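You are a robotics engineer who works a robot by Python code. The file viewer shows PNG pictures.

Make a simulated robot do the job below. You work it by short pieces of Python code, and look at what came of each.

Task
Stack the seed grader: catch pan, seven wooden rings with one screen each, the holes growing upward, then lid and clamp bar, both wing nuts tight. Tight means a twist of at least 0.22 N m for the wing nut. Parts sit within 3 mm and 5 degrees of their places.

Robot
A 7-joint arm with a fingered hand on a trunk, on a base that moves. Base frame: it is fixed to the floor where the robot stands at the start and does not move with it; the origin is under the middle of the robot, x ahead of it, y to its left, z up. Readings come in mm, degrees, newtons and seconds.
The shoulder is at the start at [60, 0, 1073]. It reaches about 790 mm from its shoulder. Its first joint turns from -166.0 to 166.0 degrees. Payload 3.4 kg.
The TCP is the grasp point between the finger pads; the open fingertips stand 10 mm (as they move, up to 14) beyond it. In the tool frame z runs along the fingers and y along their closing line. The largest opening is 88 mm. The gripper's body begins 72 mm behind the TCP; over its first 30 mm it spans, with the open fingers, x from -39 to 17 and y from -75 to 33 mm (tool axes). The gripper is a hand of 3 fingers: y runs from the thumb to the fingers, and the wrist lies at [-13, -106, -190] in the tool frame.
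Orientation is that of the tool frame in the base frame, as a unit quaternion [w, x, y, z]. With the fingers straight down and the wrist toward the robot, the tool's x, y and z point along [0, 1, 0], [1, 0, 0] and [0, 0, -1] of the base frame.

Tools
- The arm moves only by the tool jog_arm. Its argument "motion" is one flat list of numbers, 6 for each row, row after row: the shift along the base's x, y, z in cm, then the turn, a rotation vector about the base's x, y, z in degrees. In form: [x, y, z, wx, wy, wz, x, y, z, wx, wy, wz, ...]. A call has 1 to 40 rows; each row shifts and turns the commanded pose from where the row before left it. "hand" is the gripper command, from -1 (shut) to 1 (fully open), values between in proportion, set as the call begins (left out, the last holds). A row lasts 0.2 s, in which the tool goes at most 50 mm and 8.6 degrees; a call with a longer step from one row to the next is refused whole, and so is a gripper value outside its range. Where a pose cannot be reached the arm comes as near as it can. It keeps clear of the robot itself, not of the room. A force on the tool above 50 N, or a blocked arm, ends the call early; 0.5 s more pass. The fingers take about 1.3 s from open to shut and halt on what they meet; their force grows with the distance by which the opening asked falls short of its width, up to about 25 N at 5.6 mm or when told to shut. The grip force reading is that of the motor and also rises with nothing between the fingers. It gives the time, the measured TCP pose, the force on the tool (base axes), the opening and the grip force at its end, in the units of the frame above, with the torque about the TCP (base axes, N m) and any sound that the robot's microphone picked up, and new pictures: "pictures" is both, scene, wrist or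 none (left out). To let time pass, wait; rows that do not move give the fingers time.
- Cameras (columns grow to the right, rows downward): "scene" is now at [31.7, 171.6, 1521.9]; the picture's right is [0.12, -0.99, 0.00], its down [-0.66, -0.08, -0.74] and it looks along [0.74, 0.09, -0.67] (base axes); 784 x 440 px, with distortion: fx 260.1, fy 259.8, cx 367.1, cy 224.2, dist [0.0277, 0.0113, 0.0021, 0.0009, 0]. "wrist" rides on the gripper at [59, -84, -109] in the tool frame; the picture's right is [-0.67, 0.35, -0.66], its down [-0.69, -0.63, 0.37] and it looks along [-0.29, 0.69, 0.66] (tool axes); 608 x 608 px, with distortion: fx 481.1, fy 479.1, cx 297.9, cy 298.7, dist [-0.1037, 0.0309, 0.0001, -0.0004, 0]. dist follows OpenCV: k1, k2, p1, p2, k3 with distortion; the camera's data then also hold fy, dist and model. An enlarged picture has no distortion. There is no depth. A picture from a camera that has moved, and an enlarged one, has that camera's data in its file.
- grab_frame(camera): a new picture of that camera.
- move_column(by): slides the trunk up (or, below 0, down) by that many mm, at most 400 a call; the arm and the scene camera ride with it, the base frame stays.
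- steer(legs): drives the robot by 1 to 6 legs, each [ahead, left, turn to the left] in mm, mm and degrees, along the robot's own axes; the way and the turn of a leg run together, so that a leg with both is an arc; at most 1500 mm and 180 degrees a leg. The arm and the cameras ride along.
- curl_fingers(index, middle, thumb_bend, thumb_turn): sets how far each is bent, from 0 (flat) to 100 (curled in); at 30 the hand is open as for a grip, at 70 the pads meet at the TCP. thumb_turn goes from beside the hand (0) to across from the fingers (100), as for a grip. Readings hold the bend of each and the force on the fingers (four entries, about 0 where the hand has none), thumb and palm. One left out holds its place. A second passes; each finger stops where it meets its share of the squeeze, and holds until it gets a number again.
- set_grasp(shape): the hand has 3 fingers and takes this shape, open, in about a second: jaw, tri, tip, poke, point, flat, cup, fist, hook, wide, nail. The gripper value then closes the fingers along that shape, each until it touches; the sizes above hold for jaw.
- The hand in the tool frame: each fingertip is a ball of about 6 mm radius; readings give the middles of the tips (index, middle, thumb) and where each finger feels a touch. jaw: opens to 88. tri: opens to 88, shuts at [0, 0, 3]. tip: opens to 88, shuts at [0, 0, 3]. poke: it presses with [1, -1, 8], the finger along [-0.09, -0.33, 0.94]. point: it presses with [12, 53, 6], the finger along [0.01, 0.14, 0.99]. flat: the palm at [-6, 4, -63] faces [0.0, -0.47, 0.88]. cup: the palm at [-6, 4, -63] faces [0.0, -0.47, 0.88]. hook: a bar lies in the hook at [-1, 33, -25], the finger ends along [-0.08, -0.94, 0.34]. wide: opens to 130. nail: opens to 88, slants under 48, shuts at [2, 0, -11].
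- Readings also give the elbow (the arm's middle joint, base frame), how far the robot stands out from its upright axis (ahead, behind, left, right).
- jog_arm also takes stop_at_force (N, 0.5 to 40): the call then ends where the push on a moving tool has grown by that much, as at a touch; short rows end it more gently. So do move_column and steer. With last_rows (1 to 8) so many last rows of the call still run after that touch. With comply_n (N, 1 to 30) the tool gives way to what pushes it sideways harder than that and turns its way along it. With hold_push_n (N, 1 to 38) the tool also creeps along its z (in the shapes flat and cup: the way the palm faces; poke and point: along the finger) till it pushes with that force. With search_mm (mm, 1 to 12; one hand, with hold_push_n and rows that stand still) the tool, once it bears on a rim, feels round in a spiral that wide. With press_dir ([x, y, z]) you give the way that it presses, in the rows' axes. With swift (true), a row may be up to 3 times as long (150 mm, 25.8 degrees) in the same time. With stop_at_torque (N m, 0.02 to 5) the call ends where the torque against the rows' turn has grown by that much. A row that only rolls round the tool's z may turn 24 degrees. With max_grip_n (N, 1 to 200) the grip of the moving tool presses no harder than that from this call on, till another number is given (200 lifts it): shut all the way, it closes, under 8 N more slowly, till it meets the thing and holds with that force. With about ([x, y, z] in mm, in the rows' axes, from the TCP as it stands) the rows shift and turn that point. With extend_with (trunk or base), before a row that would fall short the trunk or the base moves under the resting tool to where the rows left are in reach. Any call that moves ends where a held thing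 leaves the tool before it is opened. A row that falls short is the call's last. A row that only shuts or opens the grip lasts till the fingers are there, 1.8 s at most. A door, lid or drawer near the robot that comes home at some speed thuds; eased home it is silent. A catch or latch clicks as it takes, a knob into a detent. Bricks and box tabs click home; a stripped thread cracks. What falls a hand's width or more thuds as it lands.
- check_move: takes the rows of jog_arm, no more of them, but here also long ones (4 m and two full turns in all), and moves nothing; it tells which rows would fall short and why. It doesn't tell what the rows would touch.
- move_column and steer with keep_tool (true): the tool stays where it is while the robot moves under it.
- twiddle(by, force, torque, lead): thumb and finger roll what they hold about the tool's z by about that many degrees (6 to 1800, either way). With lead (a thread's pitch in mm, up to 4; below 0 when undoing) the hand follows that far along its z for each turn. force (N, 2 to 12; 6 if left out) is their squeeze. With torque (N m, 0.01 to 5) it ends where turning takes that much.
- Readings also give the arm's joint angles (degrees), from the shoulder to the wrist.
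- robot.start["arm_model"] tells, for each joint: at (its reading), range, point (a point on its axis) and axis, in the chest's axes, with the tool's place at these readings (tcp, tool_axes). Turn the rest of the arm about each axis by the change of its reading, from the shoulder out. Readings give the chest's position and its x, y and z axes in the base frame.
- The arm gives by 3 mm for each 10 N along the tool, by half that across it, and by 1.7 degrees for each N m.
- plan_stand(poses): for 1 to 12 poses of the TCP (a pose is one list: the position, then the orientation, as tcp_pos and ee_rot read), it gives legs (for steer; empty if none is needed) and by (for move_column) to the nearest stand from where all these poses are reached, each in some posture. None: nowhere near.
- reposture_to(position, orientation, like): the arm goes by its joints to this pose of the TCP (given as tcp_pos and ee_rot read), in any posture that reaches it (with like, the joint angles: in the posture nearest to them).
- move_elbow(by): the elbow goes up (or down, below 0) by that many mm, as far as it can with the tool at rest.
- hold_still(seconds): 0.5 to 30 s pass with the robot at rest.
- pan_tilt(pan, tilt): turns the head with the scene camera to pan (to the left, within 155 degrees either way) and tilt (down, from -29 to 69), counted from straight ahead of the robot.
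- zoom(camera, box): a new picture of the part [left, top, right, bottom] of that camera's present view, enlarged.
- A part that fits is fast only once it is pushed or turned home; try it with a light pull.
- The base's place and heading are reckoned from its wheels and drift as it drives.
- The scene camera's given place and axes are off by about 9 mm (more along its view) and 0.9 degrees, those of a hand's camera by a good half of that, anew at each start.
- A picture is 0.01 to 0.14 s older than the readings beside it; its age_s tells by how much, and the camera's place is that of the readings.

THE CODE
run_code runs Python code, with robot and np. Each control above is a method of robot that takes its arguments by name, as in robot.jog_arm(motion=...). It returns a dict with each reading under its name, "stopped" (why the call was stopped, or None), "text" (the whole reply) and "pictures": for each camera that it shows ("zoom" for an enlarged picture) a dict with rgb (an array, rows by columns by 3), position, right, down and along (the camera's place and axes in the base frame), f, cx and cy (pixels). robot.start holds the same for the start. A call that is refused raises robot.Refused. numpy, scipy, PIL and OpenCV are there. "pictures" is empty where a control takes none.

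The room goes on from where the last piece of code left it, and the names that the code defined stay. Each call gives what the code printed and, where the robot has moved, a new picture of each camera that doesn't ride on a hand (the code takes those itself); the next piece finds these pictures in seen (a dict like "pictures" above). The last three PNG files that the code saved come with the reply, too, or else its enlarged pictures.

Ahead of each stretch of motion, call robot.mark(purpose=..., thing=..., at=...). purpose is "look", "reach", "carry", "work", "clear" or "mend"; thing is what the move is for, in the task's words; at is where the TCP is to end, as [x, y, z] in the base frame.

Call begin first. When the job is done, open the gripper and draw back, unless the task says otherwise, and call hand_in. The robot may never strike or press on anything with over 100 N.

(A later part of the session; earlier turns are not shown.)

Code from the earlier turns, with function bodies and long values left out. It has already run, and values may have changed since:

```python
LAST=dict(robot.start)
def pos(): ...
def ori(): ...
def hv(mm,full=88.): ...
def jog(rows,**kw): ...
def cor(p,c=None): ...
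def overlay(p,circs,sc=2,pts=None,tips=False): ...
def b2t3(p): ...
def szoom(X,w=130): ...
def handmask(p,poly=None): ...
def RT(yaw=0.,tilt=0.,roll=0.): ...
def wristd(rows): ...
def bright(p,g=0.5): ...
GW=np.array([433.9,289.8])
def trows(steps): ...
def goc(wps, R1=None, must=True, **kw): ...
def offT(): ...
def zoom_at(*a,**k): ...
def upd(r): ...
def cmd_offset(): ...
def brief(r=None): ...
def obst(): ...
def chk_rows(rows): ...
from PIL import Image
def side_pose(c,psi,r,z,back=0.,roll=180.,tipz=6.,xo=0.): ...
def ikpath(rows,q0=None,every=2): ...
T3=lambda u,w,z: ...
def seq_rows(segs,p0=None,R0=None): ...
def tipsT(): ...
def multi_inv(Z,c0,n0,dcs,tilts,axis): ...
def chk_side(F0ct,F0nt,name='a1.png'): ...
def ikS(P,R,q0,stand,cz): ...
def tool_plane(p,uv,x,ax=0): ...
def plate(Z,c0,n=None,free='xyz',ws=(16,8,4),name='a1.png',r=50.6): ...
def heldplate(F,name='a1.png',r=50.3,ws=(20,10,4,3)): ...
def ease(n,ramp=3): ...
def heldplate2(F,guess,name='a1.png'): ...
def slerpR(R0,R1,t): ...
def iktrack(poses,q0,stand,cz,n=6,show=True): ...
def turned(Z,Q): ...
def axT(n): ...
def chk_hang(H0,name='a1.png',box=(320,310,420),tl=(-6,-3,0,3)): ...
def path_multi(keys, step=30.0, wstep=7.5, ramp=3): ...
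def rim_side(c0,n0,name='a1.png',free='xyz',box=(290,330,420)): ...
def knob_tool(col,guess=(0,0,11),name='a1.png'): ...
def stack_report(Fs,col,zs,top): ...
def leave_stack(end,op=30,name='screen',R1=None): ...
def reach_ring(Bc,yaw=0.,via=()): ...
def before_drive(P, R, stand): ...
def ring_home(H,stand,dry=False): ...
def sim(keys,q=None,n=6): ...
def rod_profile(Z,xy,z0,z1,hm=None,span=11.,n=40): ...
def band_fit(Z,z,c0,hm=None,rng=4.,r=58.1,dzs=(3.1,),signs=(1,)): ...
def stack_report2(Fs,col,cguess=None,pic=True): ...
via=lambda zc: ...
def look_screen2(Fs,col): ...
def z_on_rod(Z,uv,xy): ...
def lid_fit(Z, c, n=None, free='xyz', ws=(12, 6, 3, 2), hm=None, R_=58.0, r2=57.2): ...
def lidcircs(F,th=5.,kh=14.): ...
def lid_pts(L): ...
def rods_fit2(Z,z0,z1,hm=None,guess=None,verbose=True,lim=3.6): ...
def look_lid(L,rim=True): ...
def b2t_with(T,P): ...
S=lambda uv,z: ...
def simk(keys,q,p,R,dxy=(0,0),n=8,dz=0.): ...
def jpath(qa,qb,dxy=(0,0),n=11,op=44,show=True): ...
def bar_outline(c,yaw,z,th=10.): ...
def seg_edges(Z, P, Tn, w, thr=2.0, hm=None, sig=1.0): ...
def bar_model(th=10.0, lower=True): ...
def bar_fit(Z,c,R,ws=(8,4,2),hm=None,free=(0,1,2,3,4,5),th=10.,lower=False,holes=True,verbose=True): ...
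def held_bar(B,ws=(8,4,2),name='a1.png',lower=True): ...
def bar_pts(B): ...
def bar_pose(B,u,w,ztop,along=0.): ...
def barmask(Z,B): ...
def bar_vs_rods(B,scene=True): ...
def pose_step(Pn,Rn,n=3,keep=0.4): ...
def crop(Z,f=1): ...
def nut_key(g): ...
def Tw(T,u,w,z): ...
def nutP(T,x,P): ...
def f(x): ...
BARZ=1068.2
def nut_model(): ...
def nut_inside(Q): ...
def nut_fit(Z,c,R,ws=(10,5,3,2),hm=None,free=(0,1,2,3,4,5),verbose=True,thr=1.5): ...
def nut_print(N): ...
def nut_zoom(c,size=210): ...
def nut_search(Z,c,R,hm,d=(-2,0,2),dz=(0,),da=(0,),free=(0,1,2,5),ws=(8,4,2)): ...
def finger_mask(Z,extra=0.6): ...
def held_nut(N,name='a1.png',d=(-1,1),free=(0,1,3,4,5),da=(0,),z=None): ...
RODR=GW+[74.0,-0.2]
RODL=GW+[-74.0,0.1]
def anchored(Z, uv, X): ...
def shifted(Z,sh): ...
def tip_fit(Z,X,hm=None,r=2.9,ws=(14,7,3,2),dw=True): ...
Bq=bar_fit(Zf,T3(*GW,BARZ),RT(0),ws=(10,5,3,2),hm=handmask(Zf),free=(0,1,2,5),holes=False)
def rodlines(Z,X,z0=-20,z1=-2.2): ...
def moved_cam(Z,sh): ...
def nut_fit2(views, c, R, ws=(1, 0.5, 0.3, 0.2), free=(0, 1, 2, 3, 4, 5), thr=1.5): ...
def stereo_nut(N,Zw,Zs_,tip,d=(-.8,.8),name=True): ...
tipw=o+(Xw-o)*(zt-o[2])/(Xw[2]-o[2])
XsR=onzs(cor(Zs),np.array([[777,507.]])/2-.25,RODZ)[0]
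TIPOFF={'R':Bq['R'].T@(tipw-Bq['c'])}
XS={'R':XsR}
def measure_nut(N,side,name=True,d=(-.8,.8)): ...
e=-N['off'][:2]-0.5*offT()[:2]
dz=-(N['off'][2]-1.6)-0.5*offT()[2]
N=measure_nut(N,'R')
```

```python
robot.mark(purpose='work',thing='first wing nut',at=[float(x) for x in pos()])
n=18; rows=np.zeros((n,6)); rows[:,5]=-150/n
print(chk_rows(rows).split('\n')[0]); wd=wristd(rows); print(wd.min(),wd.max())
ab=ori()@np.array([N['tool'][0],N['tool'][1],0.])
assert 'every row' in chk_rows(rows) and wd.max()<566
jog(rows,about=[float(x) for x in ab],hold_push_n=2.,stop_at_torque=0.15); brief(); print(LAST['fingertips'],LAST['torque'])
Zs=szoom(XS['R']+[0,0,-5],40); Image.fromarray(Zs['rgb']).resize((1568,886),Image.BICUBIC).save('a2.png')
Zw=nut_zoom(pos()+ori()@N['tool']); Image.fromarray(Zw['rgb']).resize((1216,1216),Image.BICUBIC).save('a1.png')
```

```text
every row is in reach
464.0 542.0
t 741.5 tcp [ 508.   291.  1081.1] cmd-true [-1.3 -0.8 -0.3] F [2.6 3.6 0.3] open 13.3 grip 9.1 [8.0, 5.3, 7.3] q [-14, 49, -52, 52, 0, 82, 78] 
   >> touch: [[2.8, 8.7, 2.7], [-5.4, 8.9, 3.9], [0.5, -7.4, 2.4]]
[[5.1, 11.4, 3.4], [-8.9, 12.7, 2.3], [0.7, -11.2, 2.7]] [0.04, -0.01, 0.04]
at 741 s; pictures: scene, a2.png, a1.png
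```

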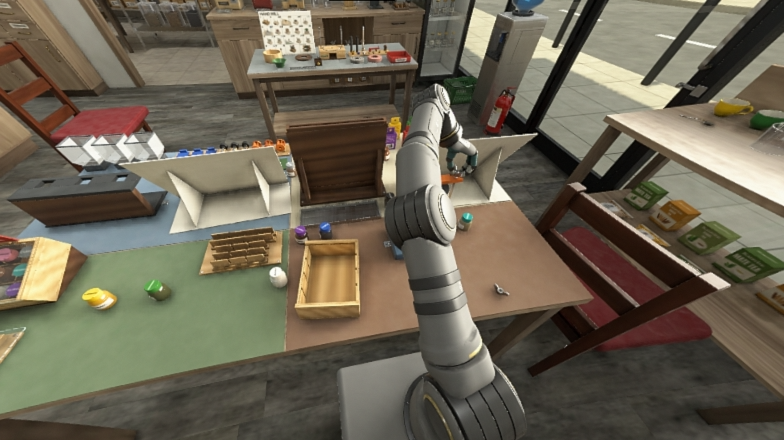

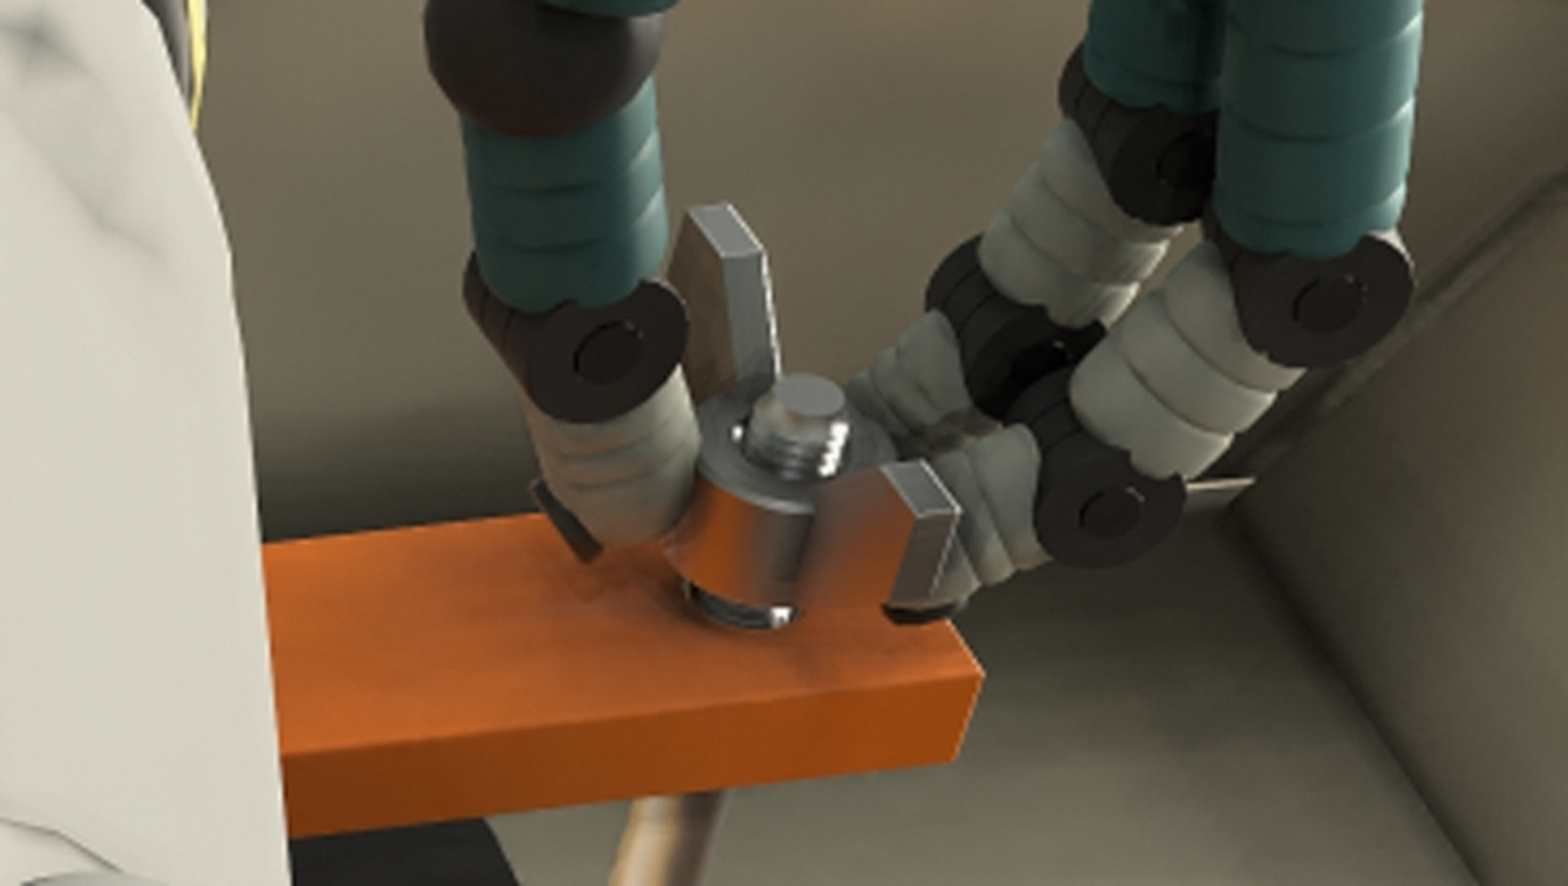

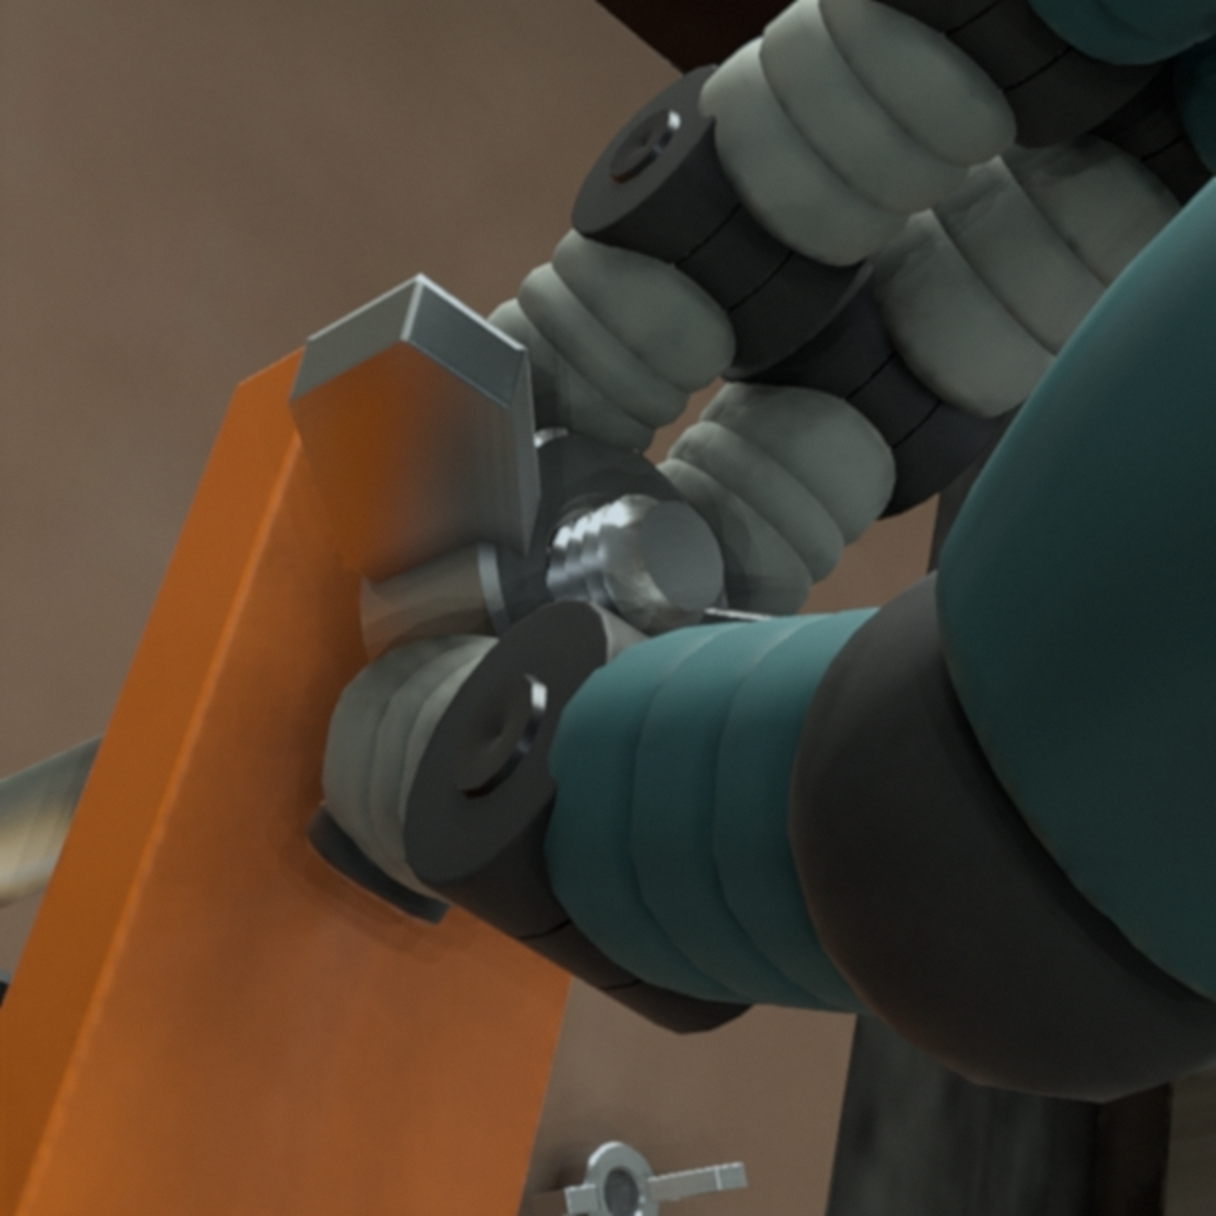

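```python
def nut_on_rod(side,z0,angs,name='a2.png',zs_=(0,)):
    Zs=szoom(XS[side]+[0,0,-5],40); best=None
    for a in angs:
        for dz in zs_:
            try: F=nut_fit2([(Zs,None)],XS[side]+[0,0,z0+dz],RT(a-90),ws=(.9,.5,.3),free=(2,5))
            except Exception: continue
            if best is None or F['score']>best['score']: best=F
    F=best; F['z']=F['c'][2]-XS[side][2]
    print(side,'nut base %.2f under the tip (%.2f over the bar), wings %.1f, good %d of %d'%(-F['z'],F['z']+20.1,F['ang'],F['score'],len(F['models'][0])))
    if name: overlay(Zs,[],pts=F['models'][0]).save(name)
    return F
F=nut_on_rod('R',-15.3,range(-10,21,5),zs_=(0,-.8))
```

```text
R nut base 15.38 under the tip (4.72 over the bar), wings 2.2, good 81 of 179
at 741 s; pictures: a2.png
```

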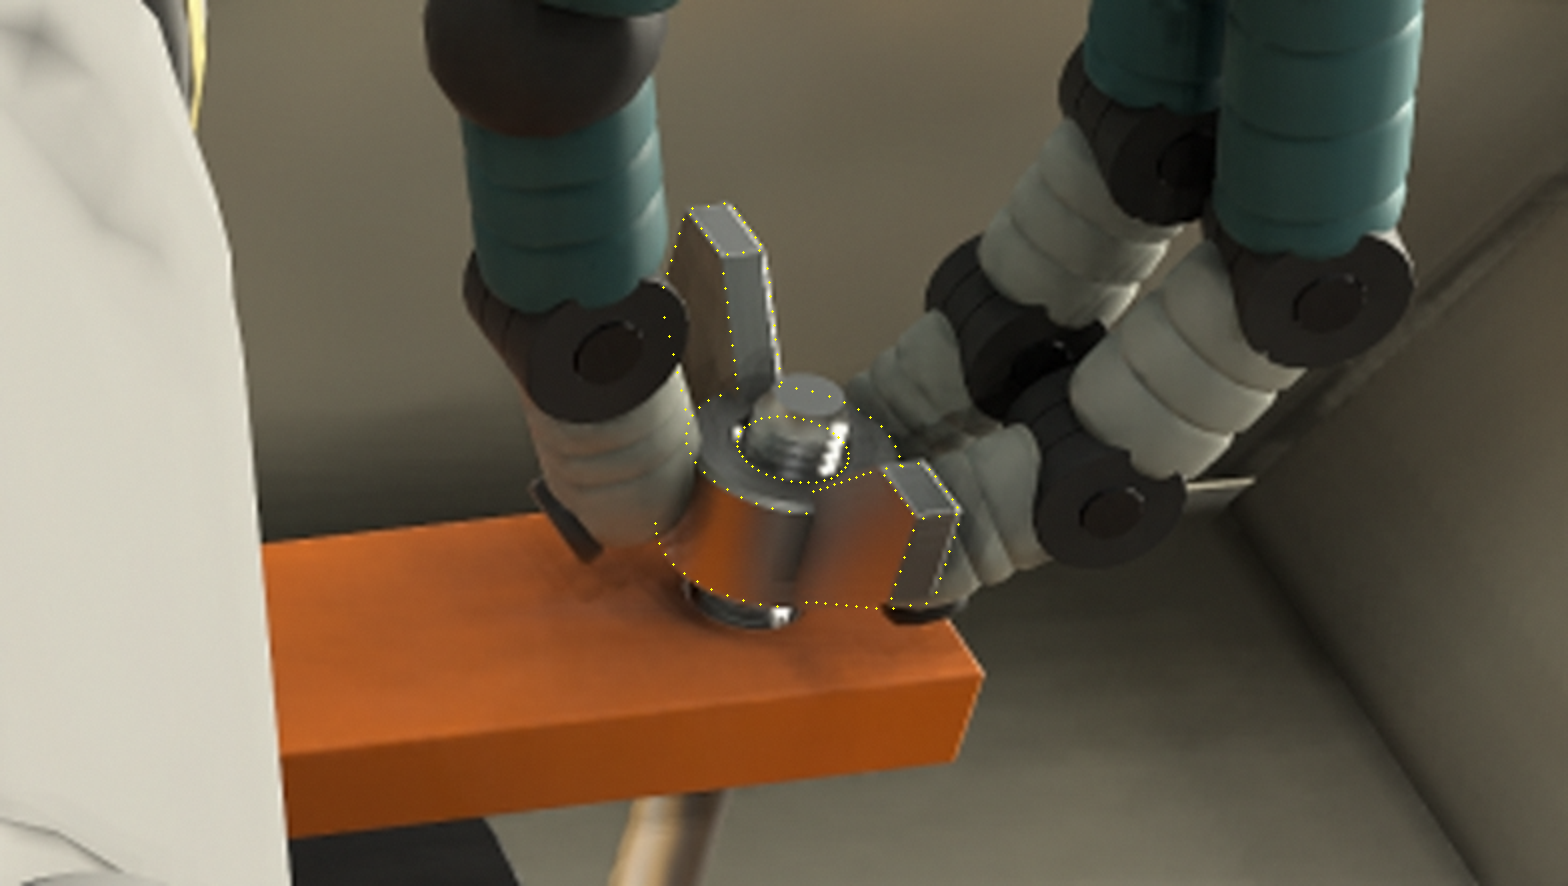

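```python
p=b2t3(pos())
def spin_pt(rod,th,z,r=18.2): return T3(rod[0]-r*np.sin(np.radians(th)),rod[1]+r*np.cos(np.radians(th)),z)
BALL=np.array([1.5,1.,2.4]); yaw=-60.; R1=RT(yaw)
Pa=spin_pt(RODR,70,1112)-R1@BALL
robot.mark(purpose='work',thing='first wing nut',at=[float(x) for x in Pa])
goc([T3(p[0],p[1],1110),Pa+[0,0,1]],R1,vmax=14,acc=6,blend=6,rot_span=(0.55,1.),pre=2,hand=hv(30,130)); brief()
r=upd(robot.set_grasp(shape='poke')); brief(); print(LAST['fingertips'],LAST['bend'])
Zf=zoom_at('wrist',303,303,604); Bq=bar_fit(Zf,T3(*GW,BARZ),RT(0),ws=(12,6,3,2),free=(0,1,2,5),holes=False)
overlay(Zf,[],pts=Bq['model'],tips=True).save('a1.png')
Zs=szoom(XS['R']+[0,0,15],70); Image.fromarray(Zs['rgb']).resize((1568,886),Image.BICUBIC).save('a2.png')
```

```text
t 746.8 tcp [ 490.8  293.1 1114.1] cmd-true [0.  1.  1.2] F [-0.4 -0.7  0.1] open 30.3 grip 0.1 [0.1, 0.0, 0.0] q [-20, 29, -46, 74, -4, 57, 44] 
t 748.4 tcp [ 490.9  293.  1114.1] cmd-true [0.1 1.  1.1] F [-0.   0.4  0.7] open 0.0 grip 0.1 [0.0, 0.0, 0.0] q [-20, 29, -46, 74, -4, 57, 44] 
[[2.4, 4.4, 4.6], [-8.5, -3.1, -36.2], [9.6, 1.3, -32.9]] [69.0, 90.0, 100.0, 93.0]
bar: tool [ 24.52 -49.23  46.95] turn in tool [ -0.23  -0.06 -60.06] | table [ 435.83  289.58 1067.35] along 179.95 lean u,w [0. 0.] th 10.0 med 0.23 px inl 1.00 N 58
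at 748 s; pictures: scene, a1.png, a2.png
```

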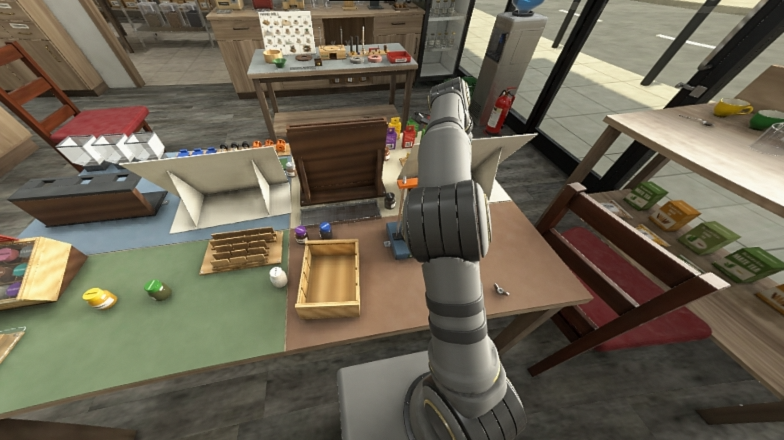

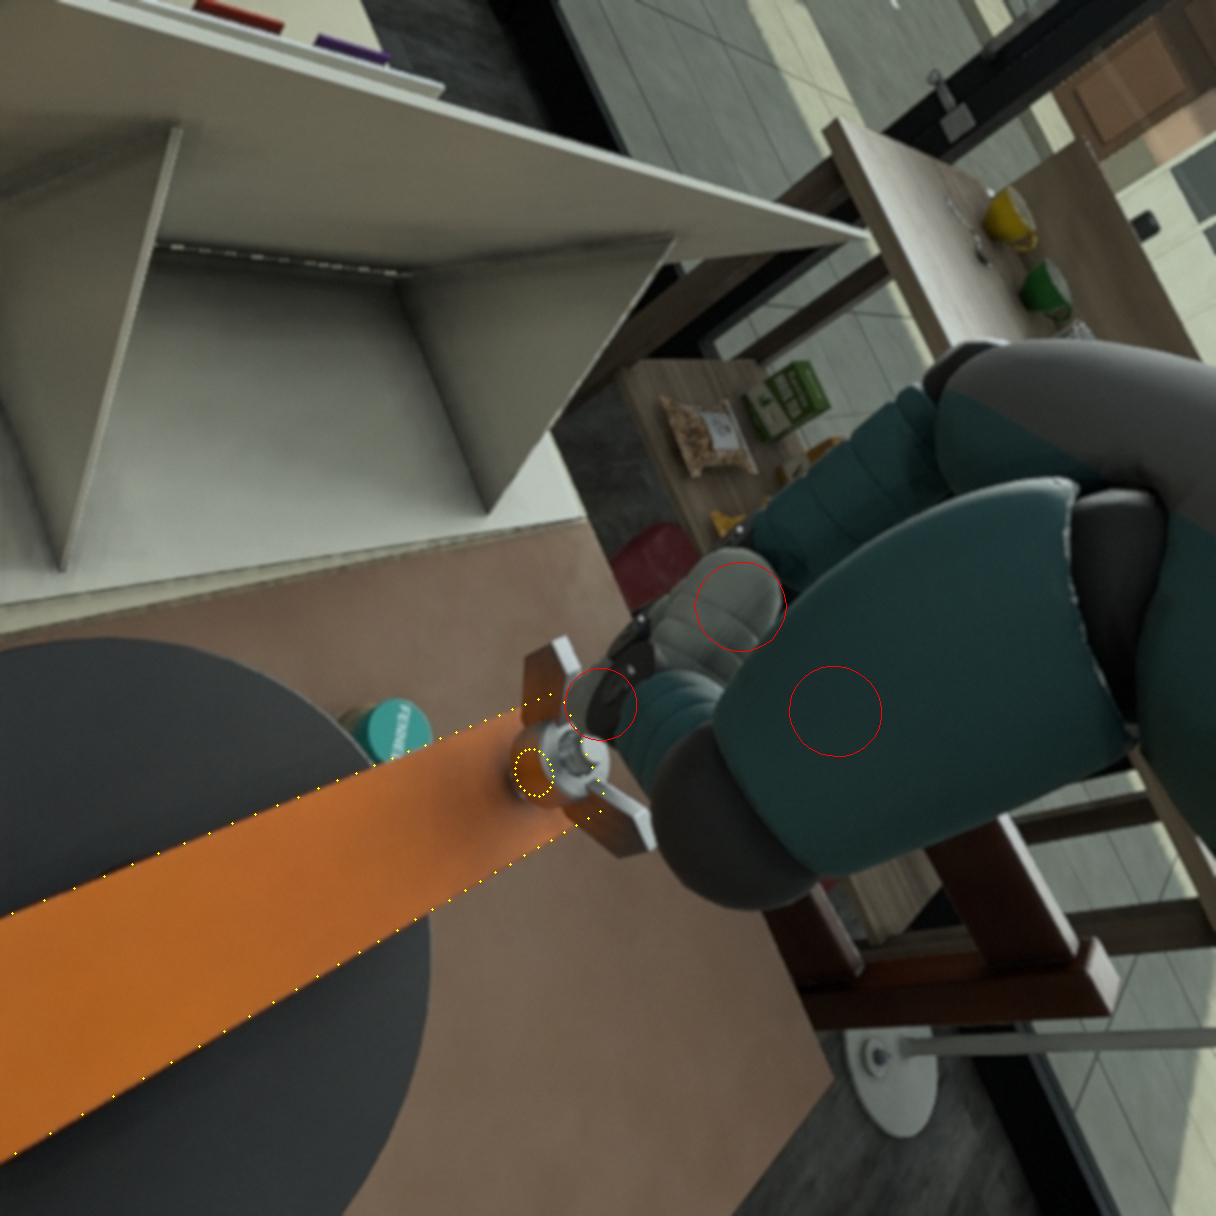

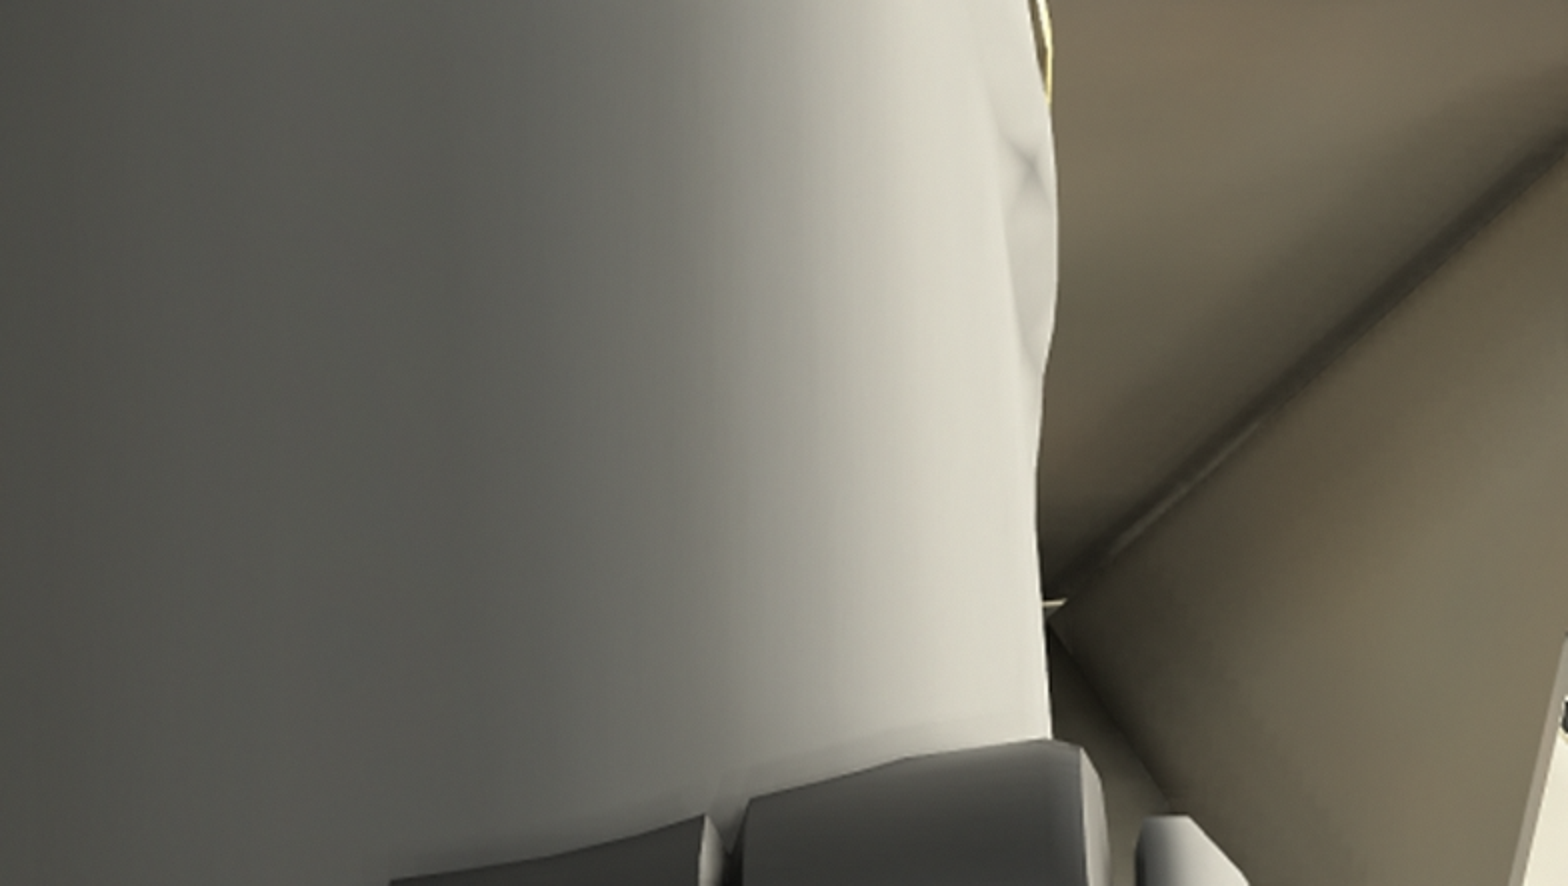

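```python
brief(); print(LAST['fingertips'],LAST['torque'],LAST.get('shape'))
print(BALL, XS, TIPOFF, RODR, RODL)
Zf=zoom_at('wrist',303,303,604); Image.fromarray(Zf['rgb']).save('a1.png')
Zs=szoom(T3(*GW,1080),260); Image.fromarray(Zs['rgb']).save('a2.png')
```

```text
t 748.4 tcp [ 490.9  293.  1114.1] cmd-true [0.1 1.  1.1] F [-0.   0.4  0.7] open 0.0 grip 0.1 [0.0, 0.0, 0.0] q [-20, 29, -46, 74, -4, 57, 44] 
[[2.4, 4.4, 4.6], [-8.5, -3.1, -36.2], [9.6, 1.3, -32.9]] [-0.02, -0.01, 0.0] poke
[1.5 1.  2.4] {'R': array([1377.79, -231.39, 1088.3 ])} {'R': array([-75.02,   1.01, -20.1 ])} [507.9 289.6] [359.9 289.9]
at 748 s; pictures: scene, a1.png, a2.png
```

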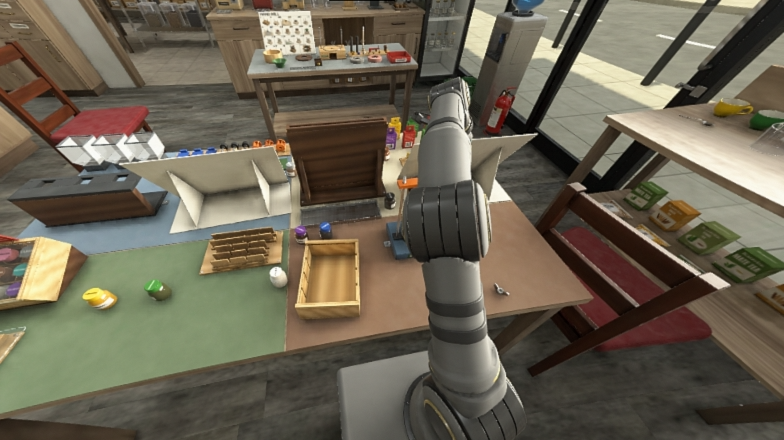

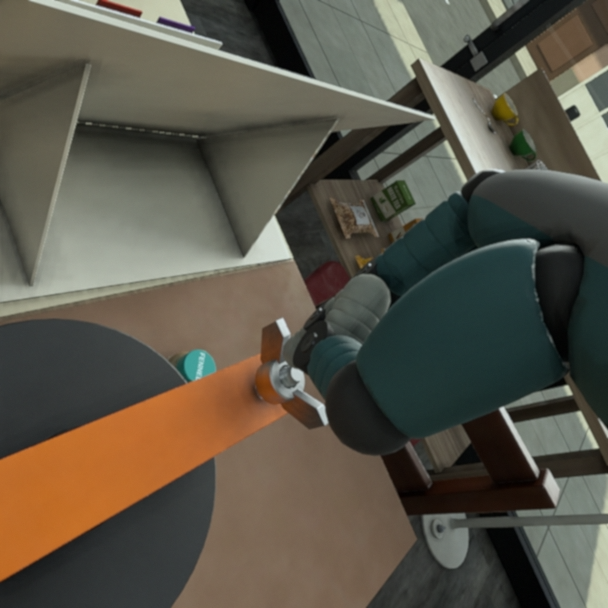

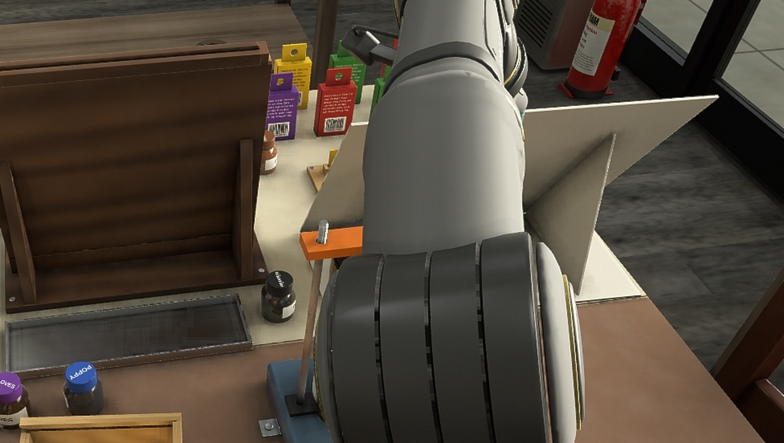

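```python
c0=T3(*RODR,BARZ+4.72)
Zw=nut_zoom(c0,150)
best=None
for a in (-1.5,0,1.5):
  for b in (-1.5,0,1.5):
    F=nut_fit2([(Zw,None)],c0+[a,b,0],RT(2-90),free=(0,1,5))
    if best is None or F['score']>best['score']: best=F
F=best; print(b2t3(F['c']),F['ang'],F['score'],F['med'])
overlay(bright(Zw,.8),[],pts=F['models'][0],tips=True).save('a1.png')
print({k:LAST[k] for k in ('bend','fingertips','finger forces')})
```

```text
[ 508.52  290.4  1072.92] 2.5218392169876056 94 0.06424093432149598
{'bend': [69.0, 90.0, 100.0, 93.0], 'fingertips': [[2.4, 4.4, 4.6], [-8.5, -3.1, -36.2], [9.6, 1.3, -32.9]], 'finger forces': [0.0, 0.0, 0.1, 0.1, 0.0, 0.1]}
at 748 s; pictures: a1.png
```

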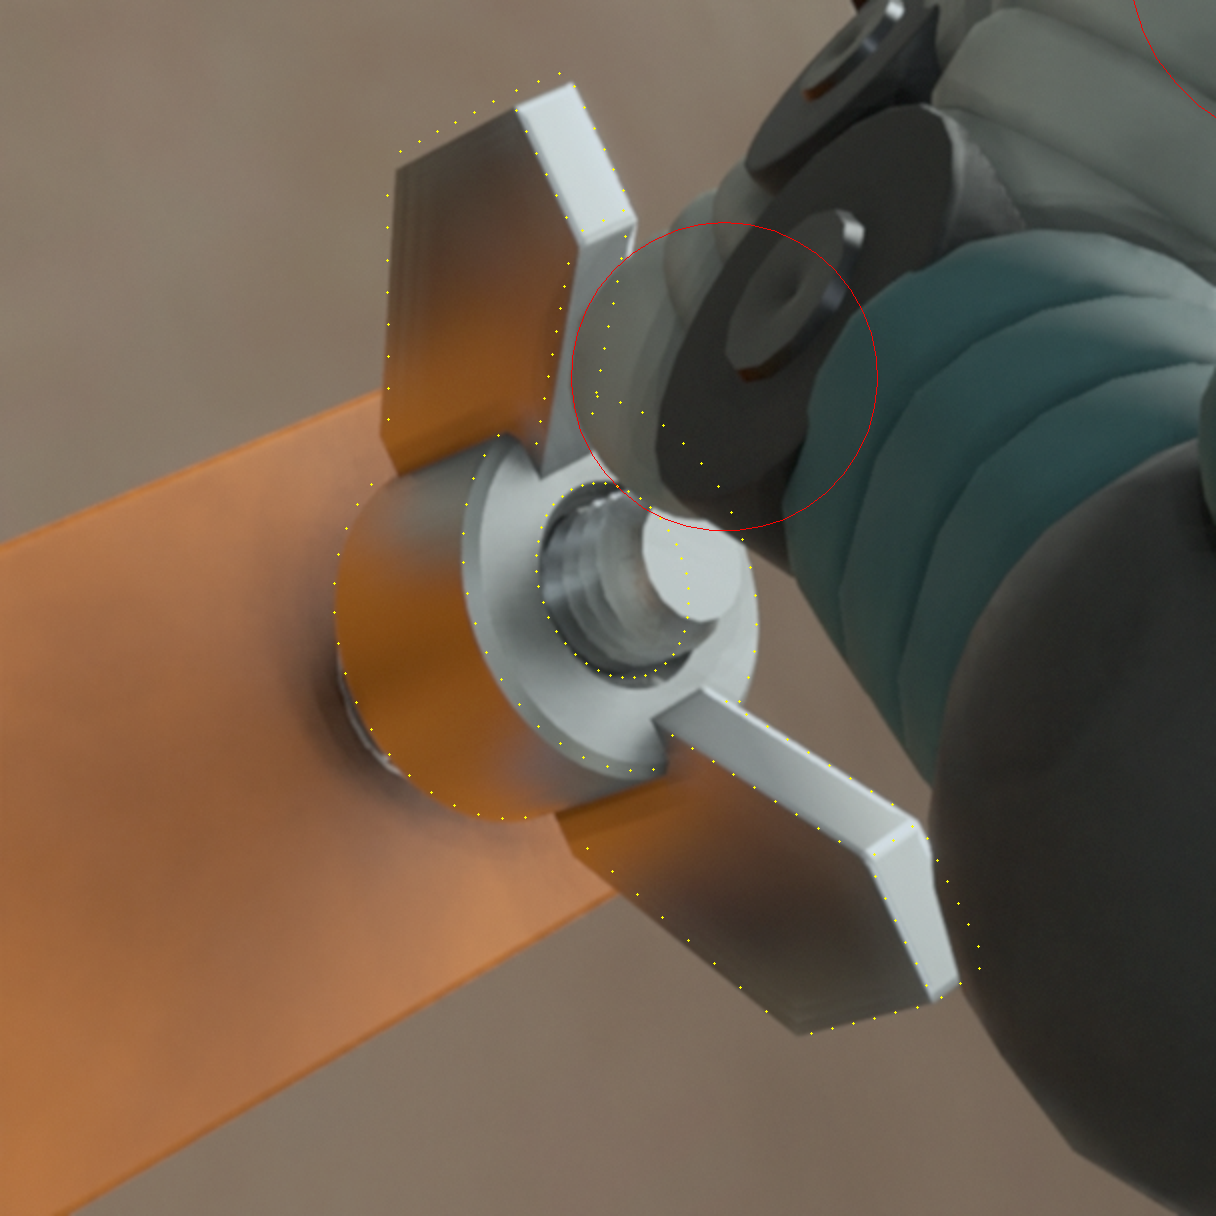

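```python
BALL=np.array([2.4,4.4,4.6]); rodR=np.array([508.3,290.1])
def spin_rows(rod,th0,th1,z0,lead,r=18.,step=18.,first=None):
    n=int(np.ceil(abs(th1-th0)/step)); ths=np.linspace(th0,th1,n+1); off=ori()@BALL
    P=[spin_pt(rod,t,z0+(t-th0)/360*lead,r)-off for t in ths]
    p0=pos()+cmd_offset(); rows=[]
    d=P[0]-p0; k=int(np.ceil(np.linalg.norm(d)/5.))
    if np.linalg.norm(d)>0.01: rows+= [np.r_[d/k/10,0,0,0]]*k
    rows+=[np.r_[(b-a)/10,0,0,0] for a,b in zip(P[:-1],P[1:])]
    return np.array(rows),P
def ballT(): return b2t3(pos()+ori()@np.array(LAST['fingertips'][0]))
def ball_polar(rod):
    b=ballT(); d=b[:2]-rod; return np.degrees(np.arctan2(-d[0],d[1])).round(1),np.hypot(*d).round(1),b[2].round(1)
print(ball_polar(rodR))
rows,P=spin_rows(rodR,65,29-360,BARZ+4.72+14.8,1.4); print(len(rows),chk_rows(rows).split('\n')[0],wristd(rows).min(),wristd(rows).max())
robot.mark(purpose='work',thing='first wing nut',at=[float(x) for x in P[-1]])
r=jog(rows,stop_at_force=8,pictures='wrist'); brief(); print(ball_polar(rodR),LAST['torque'],LAST['fingertips'],LAST['finger forces'])
Zw=nut_zoom(c0,150); overlay(bright(Zw,.8),[],tips=True).save('a1.png')
```

```text
(np.float64(64.3), np.float64(16.5), np.float64(1109.5))
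27 every row is in reach 466.0 499.0
t 752.3 tcp [ 522.5  287.3 1092.5] cmd-true [-1.1 -0.2  0.4] F [-0.1 -0.2  0.6] open 0.0 grip 0.1 [0.0, 0.0, 0.1] q [-15, 29, -45, 78, -3, 52, 41] | stopped
   >> stopped in row 16
(np.float64(-88.6), np.float64(14.7), np.float64(1089.7)) [-0.03, -0.01, -0.01] [[2.5, 2.0, 2.8], [-7.8, -3.0, -39.6], [5.3, -2.8, -34.4]] [0.0, 0.0, 0.0, 0.0, 0.1, 0.1]
at 752 s; pictures: scene, a1.png
```

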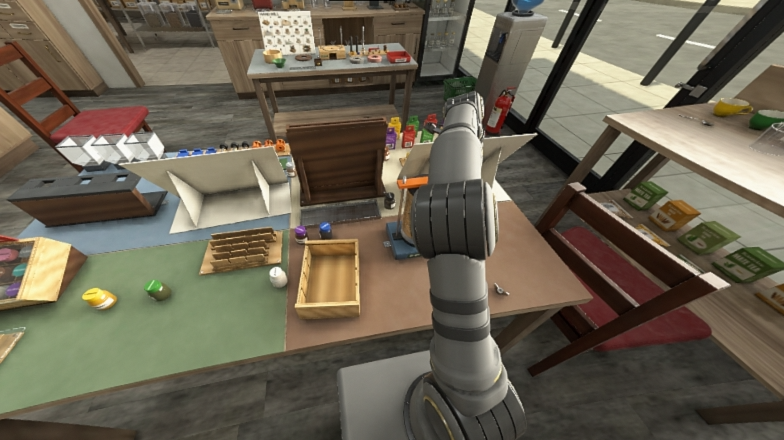

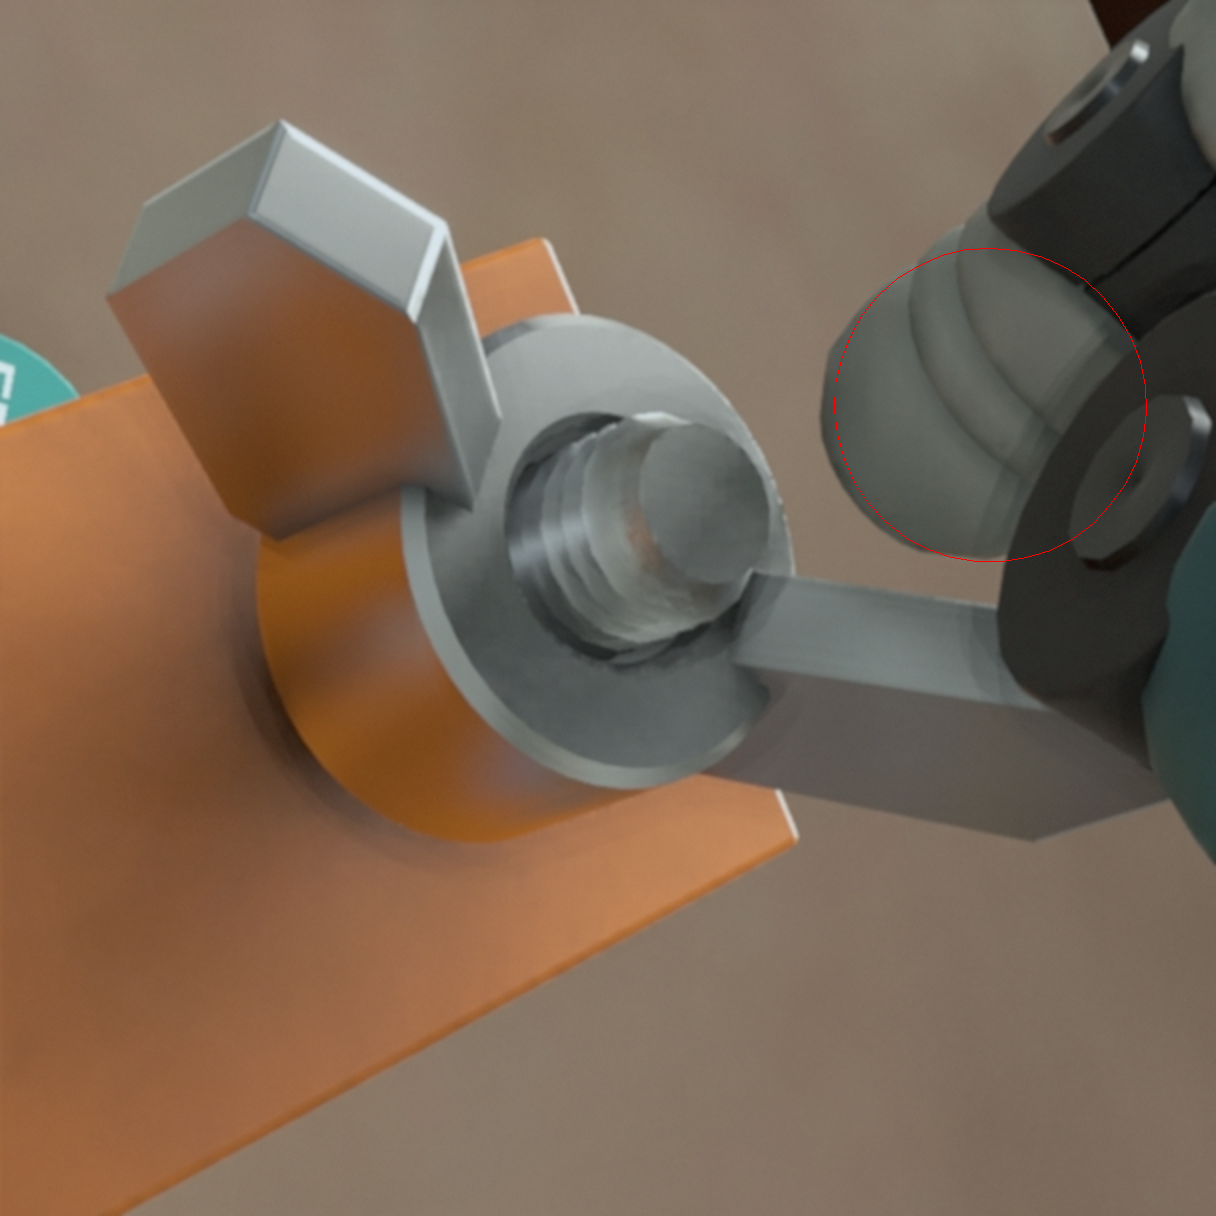

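```python
print(r['text'][:1500])
def nut_wrist(rod,z,angs,free=(0,1,5),name='a1.png',d=(-1,1)):
    c=T3(*rod,z); Zw=nut_zoom(c,170); best=None
    for t in angs:
      for a in d:
        for b in d:
          try: F=nut_fit2([(Zw,None)],c+[a,b,0],RT(t-90),free=free)
          except Exception: continue
          if best is None or F['score']>best['score']: best=F
    F=best; F['Z']=Zw
    X,o=tip_fit(Zw,np.r_[F['c'][:2],z+15.4],ws=(30,14,7,3,2))
    # height of the tip over the nut base, the two being on one axis
    pc=cor(Zw); v=X-pc['position']; s=((F['c'][:2]-pc['position'][:2])@v[:2])/(v[:2]@v[:2]); Xt=pc['position']+s*v
    F['gap']=20.1-(Xt[2]-F['c'][2])
    print('nut',b2t3(F['c']).round(2),'wings %.1f'%F['ang'],'good',F['score'],'| base over the bar %.2f, side miss %.2f'%(F['gap'],np.linalg.norm(Xt[:2]-F['c'][:2])))
    if name: overlay(bright(Zw,.8),[(X,2.9)],pts=F['models'][0],tips=True).save(name)
    return F
F=nut_wrist(rodR,BARZ+4.3,(-125,-135,-145))
```

```text
time_s: 752.3
tcp_pos: [1387.4, -227.4, 1092.6]
ee_rot: [-0.001, 0.171, 0.985, -0.002]
contact_force: [0.0, -0.2, 0.6]
torque: [-0.03, -0.01, -0.01]
grip_width: 0.0
grasp_force: 0.1
shape: poke
bend: [70.0, 93.0, 100.0, 100.0]
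finger forces: [0.0, 0.0, 0.0, 0.0, 0.1, 0.1]
fingertips: [[2.5, 2.0, 2.8], [-7.8, -3.0, -39.6], [5.3, -2.8, -34.4]]
joint angles: [-15.4, 28.8, -45.2, 77.5, -2.9, 51.5, 40.7]
elbow: [1437.6, -632.7, 1294.6]
joints allow a turn about the tool's z of: [50.0, -110.0]
trunk travel left (down, up): [-552.0, 38.0]
robot x, y, heading: [1581.1, -779.9, 130.2]
stands out: [583.0, 279.0, 260.0, 273.0]
chest position: [1581.5, -782.6, 1077.1]
chest axes: [[-0.6462, 0.7631, 0.0001], [-0.7631, -0.6462, -0.0003], [-0.0002, -0.0003, 1.0]]
head pan, tilt: [-10.1, 48.1]
stopped in row 16: the force on the tool changed by as much as was asked; the commanded pose now lies on the row's line, as far along as the tool got
nut [ 508.83  291.57 1072.5 ] wings -136.6 good 102 | base over the bar 4.18, side miss 0.11
at 752 s; pictures: a1.png
```

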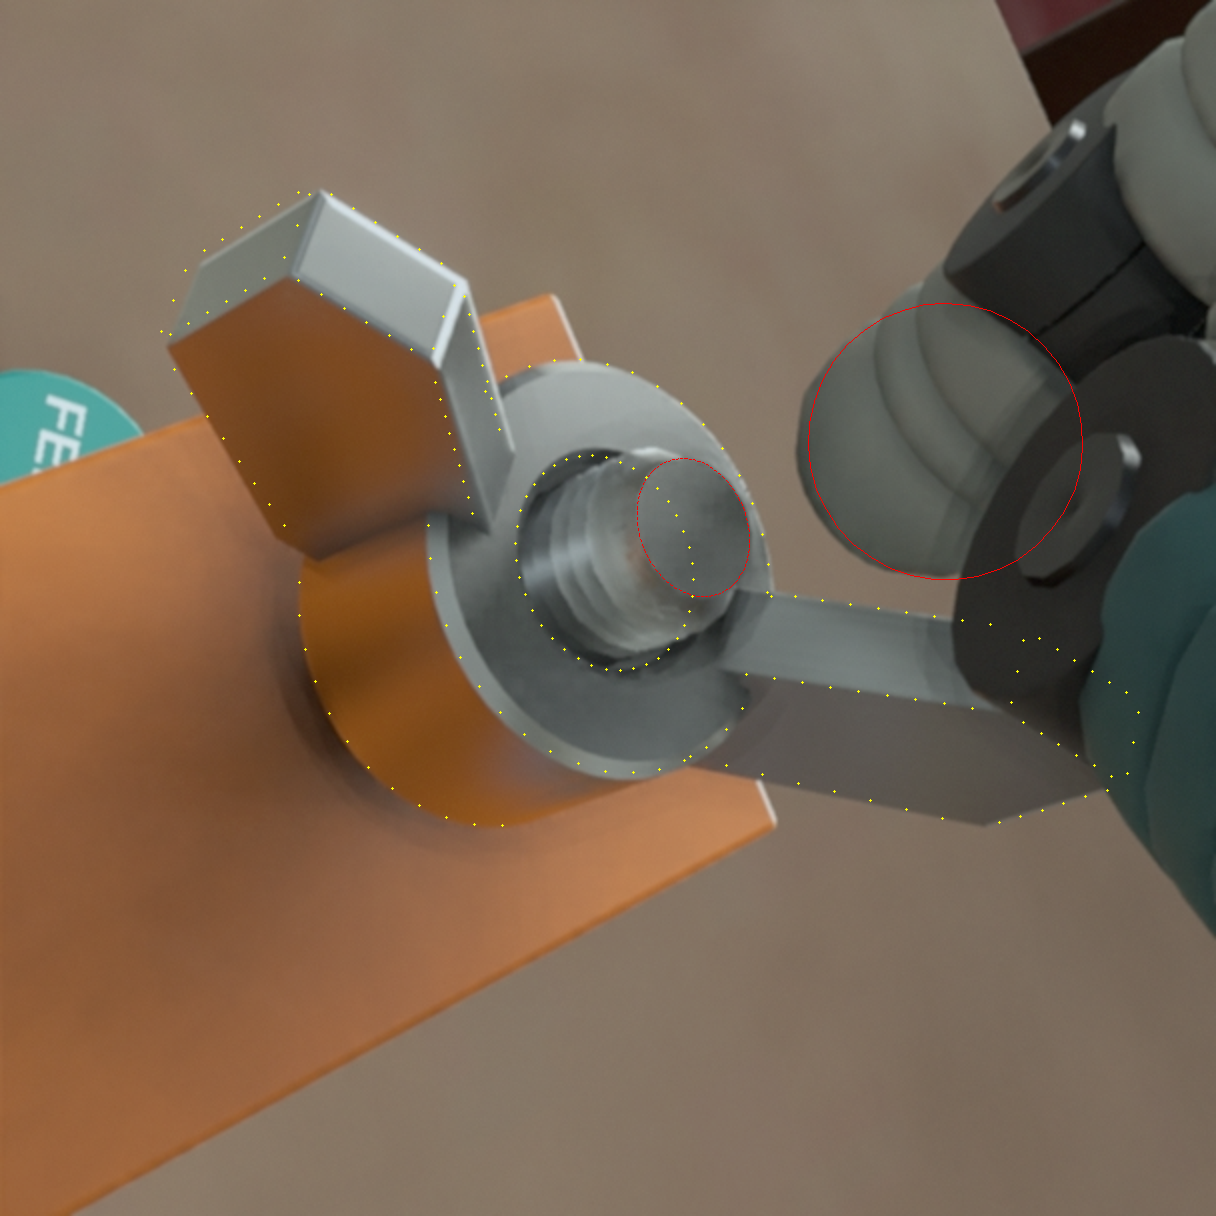

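```python
BALL=np.array([2.3,1.7,2.7]); rodR=np.array([508.5,290.7]); gap=4.18; wing=-136.6
rows,P=spin_rows(rodR,-95,wing+26-360,BARZ+gap+13.8,1.4,r=18.5); print(len(rows))
robot.mark(purpose='work',thing='first wing nut',at=[float(x) for x in P[-1]])
r=jog(rows,stop_at_force=10,pictures='wrist'); brief(); print(ball_polar(rodR),LAST['torque'],LAST['fingertips'],LAST['finger forces'])
th=ball_polar(rodR)[0]
F=nut_wrist(rodR,BARZ+gap-1.2,(th-25,th-35,th-45))
```

```text
23
t 758.0 tcp [ 526.6  281.  1086.5] cmd-true [-1.1  0.1  0.2] F [-0.2  1.9  0.9] open 0.0 grip 0.1 [1.8, 0.0, 0.0] q [-15, 28, -45, 80, -4, 50, 41] 
   >> touch: [[-1.2, 1.8, 4.7], -, -]
(np.float64(-104.8), np.float64(22.3), np.float64(1083.0)) [0.0, 0.01, 0.0] [[1.7, 5.1, 3.5], [-7.8, -3.0, -39.6], [5.3, -2.8, -34.4]] [1.8, 0.0, 0.1, 0.0, 0.0, 0.0]
nut [ 509.28  289.85 1071.18] wings -128.4 good 70 | base over the bar 2.93, side miss 0.12
at 758 s; pictures: scene, a1.png
```

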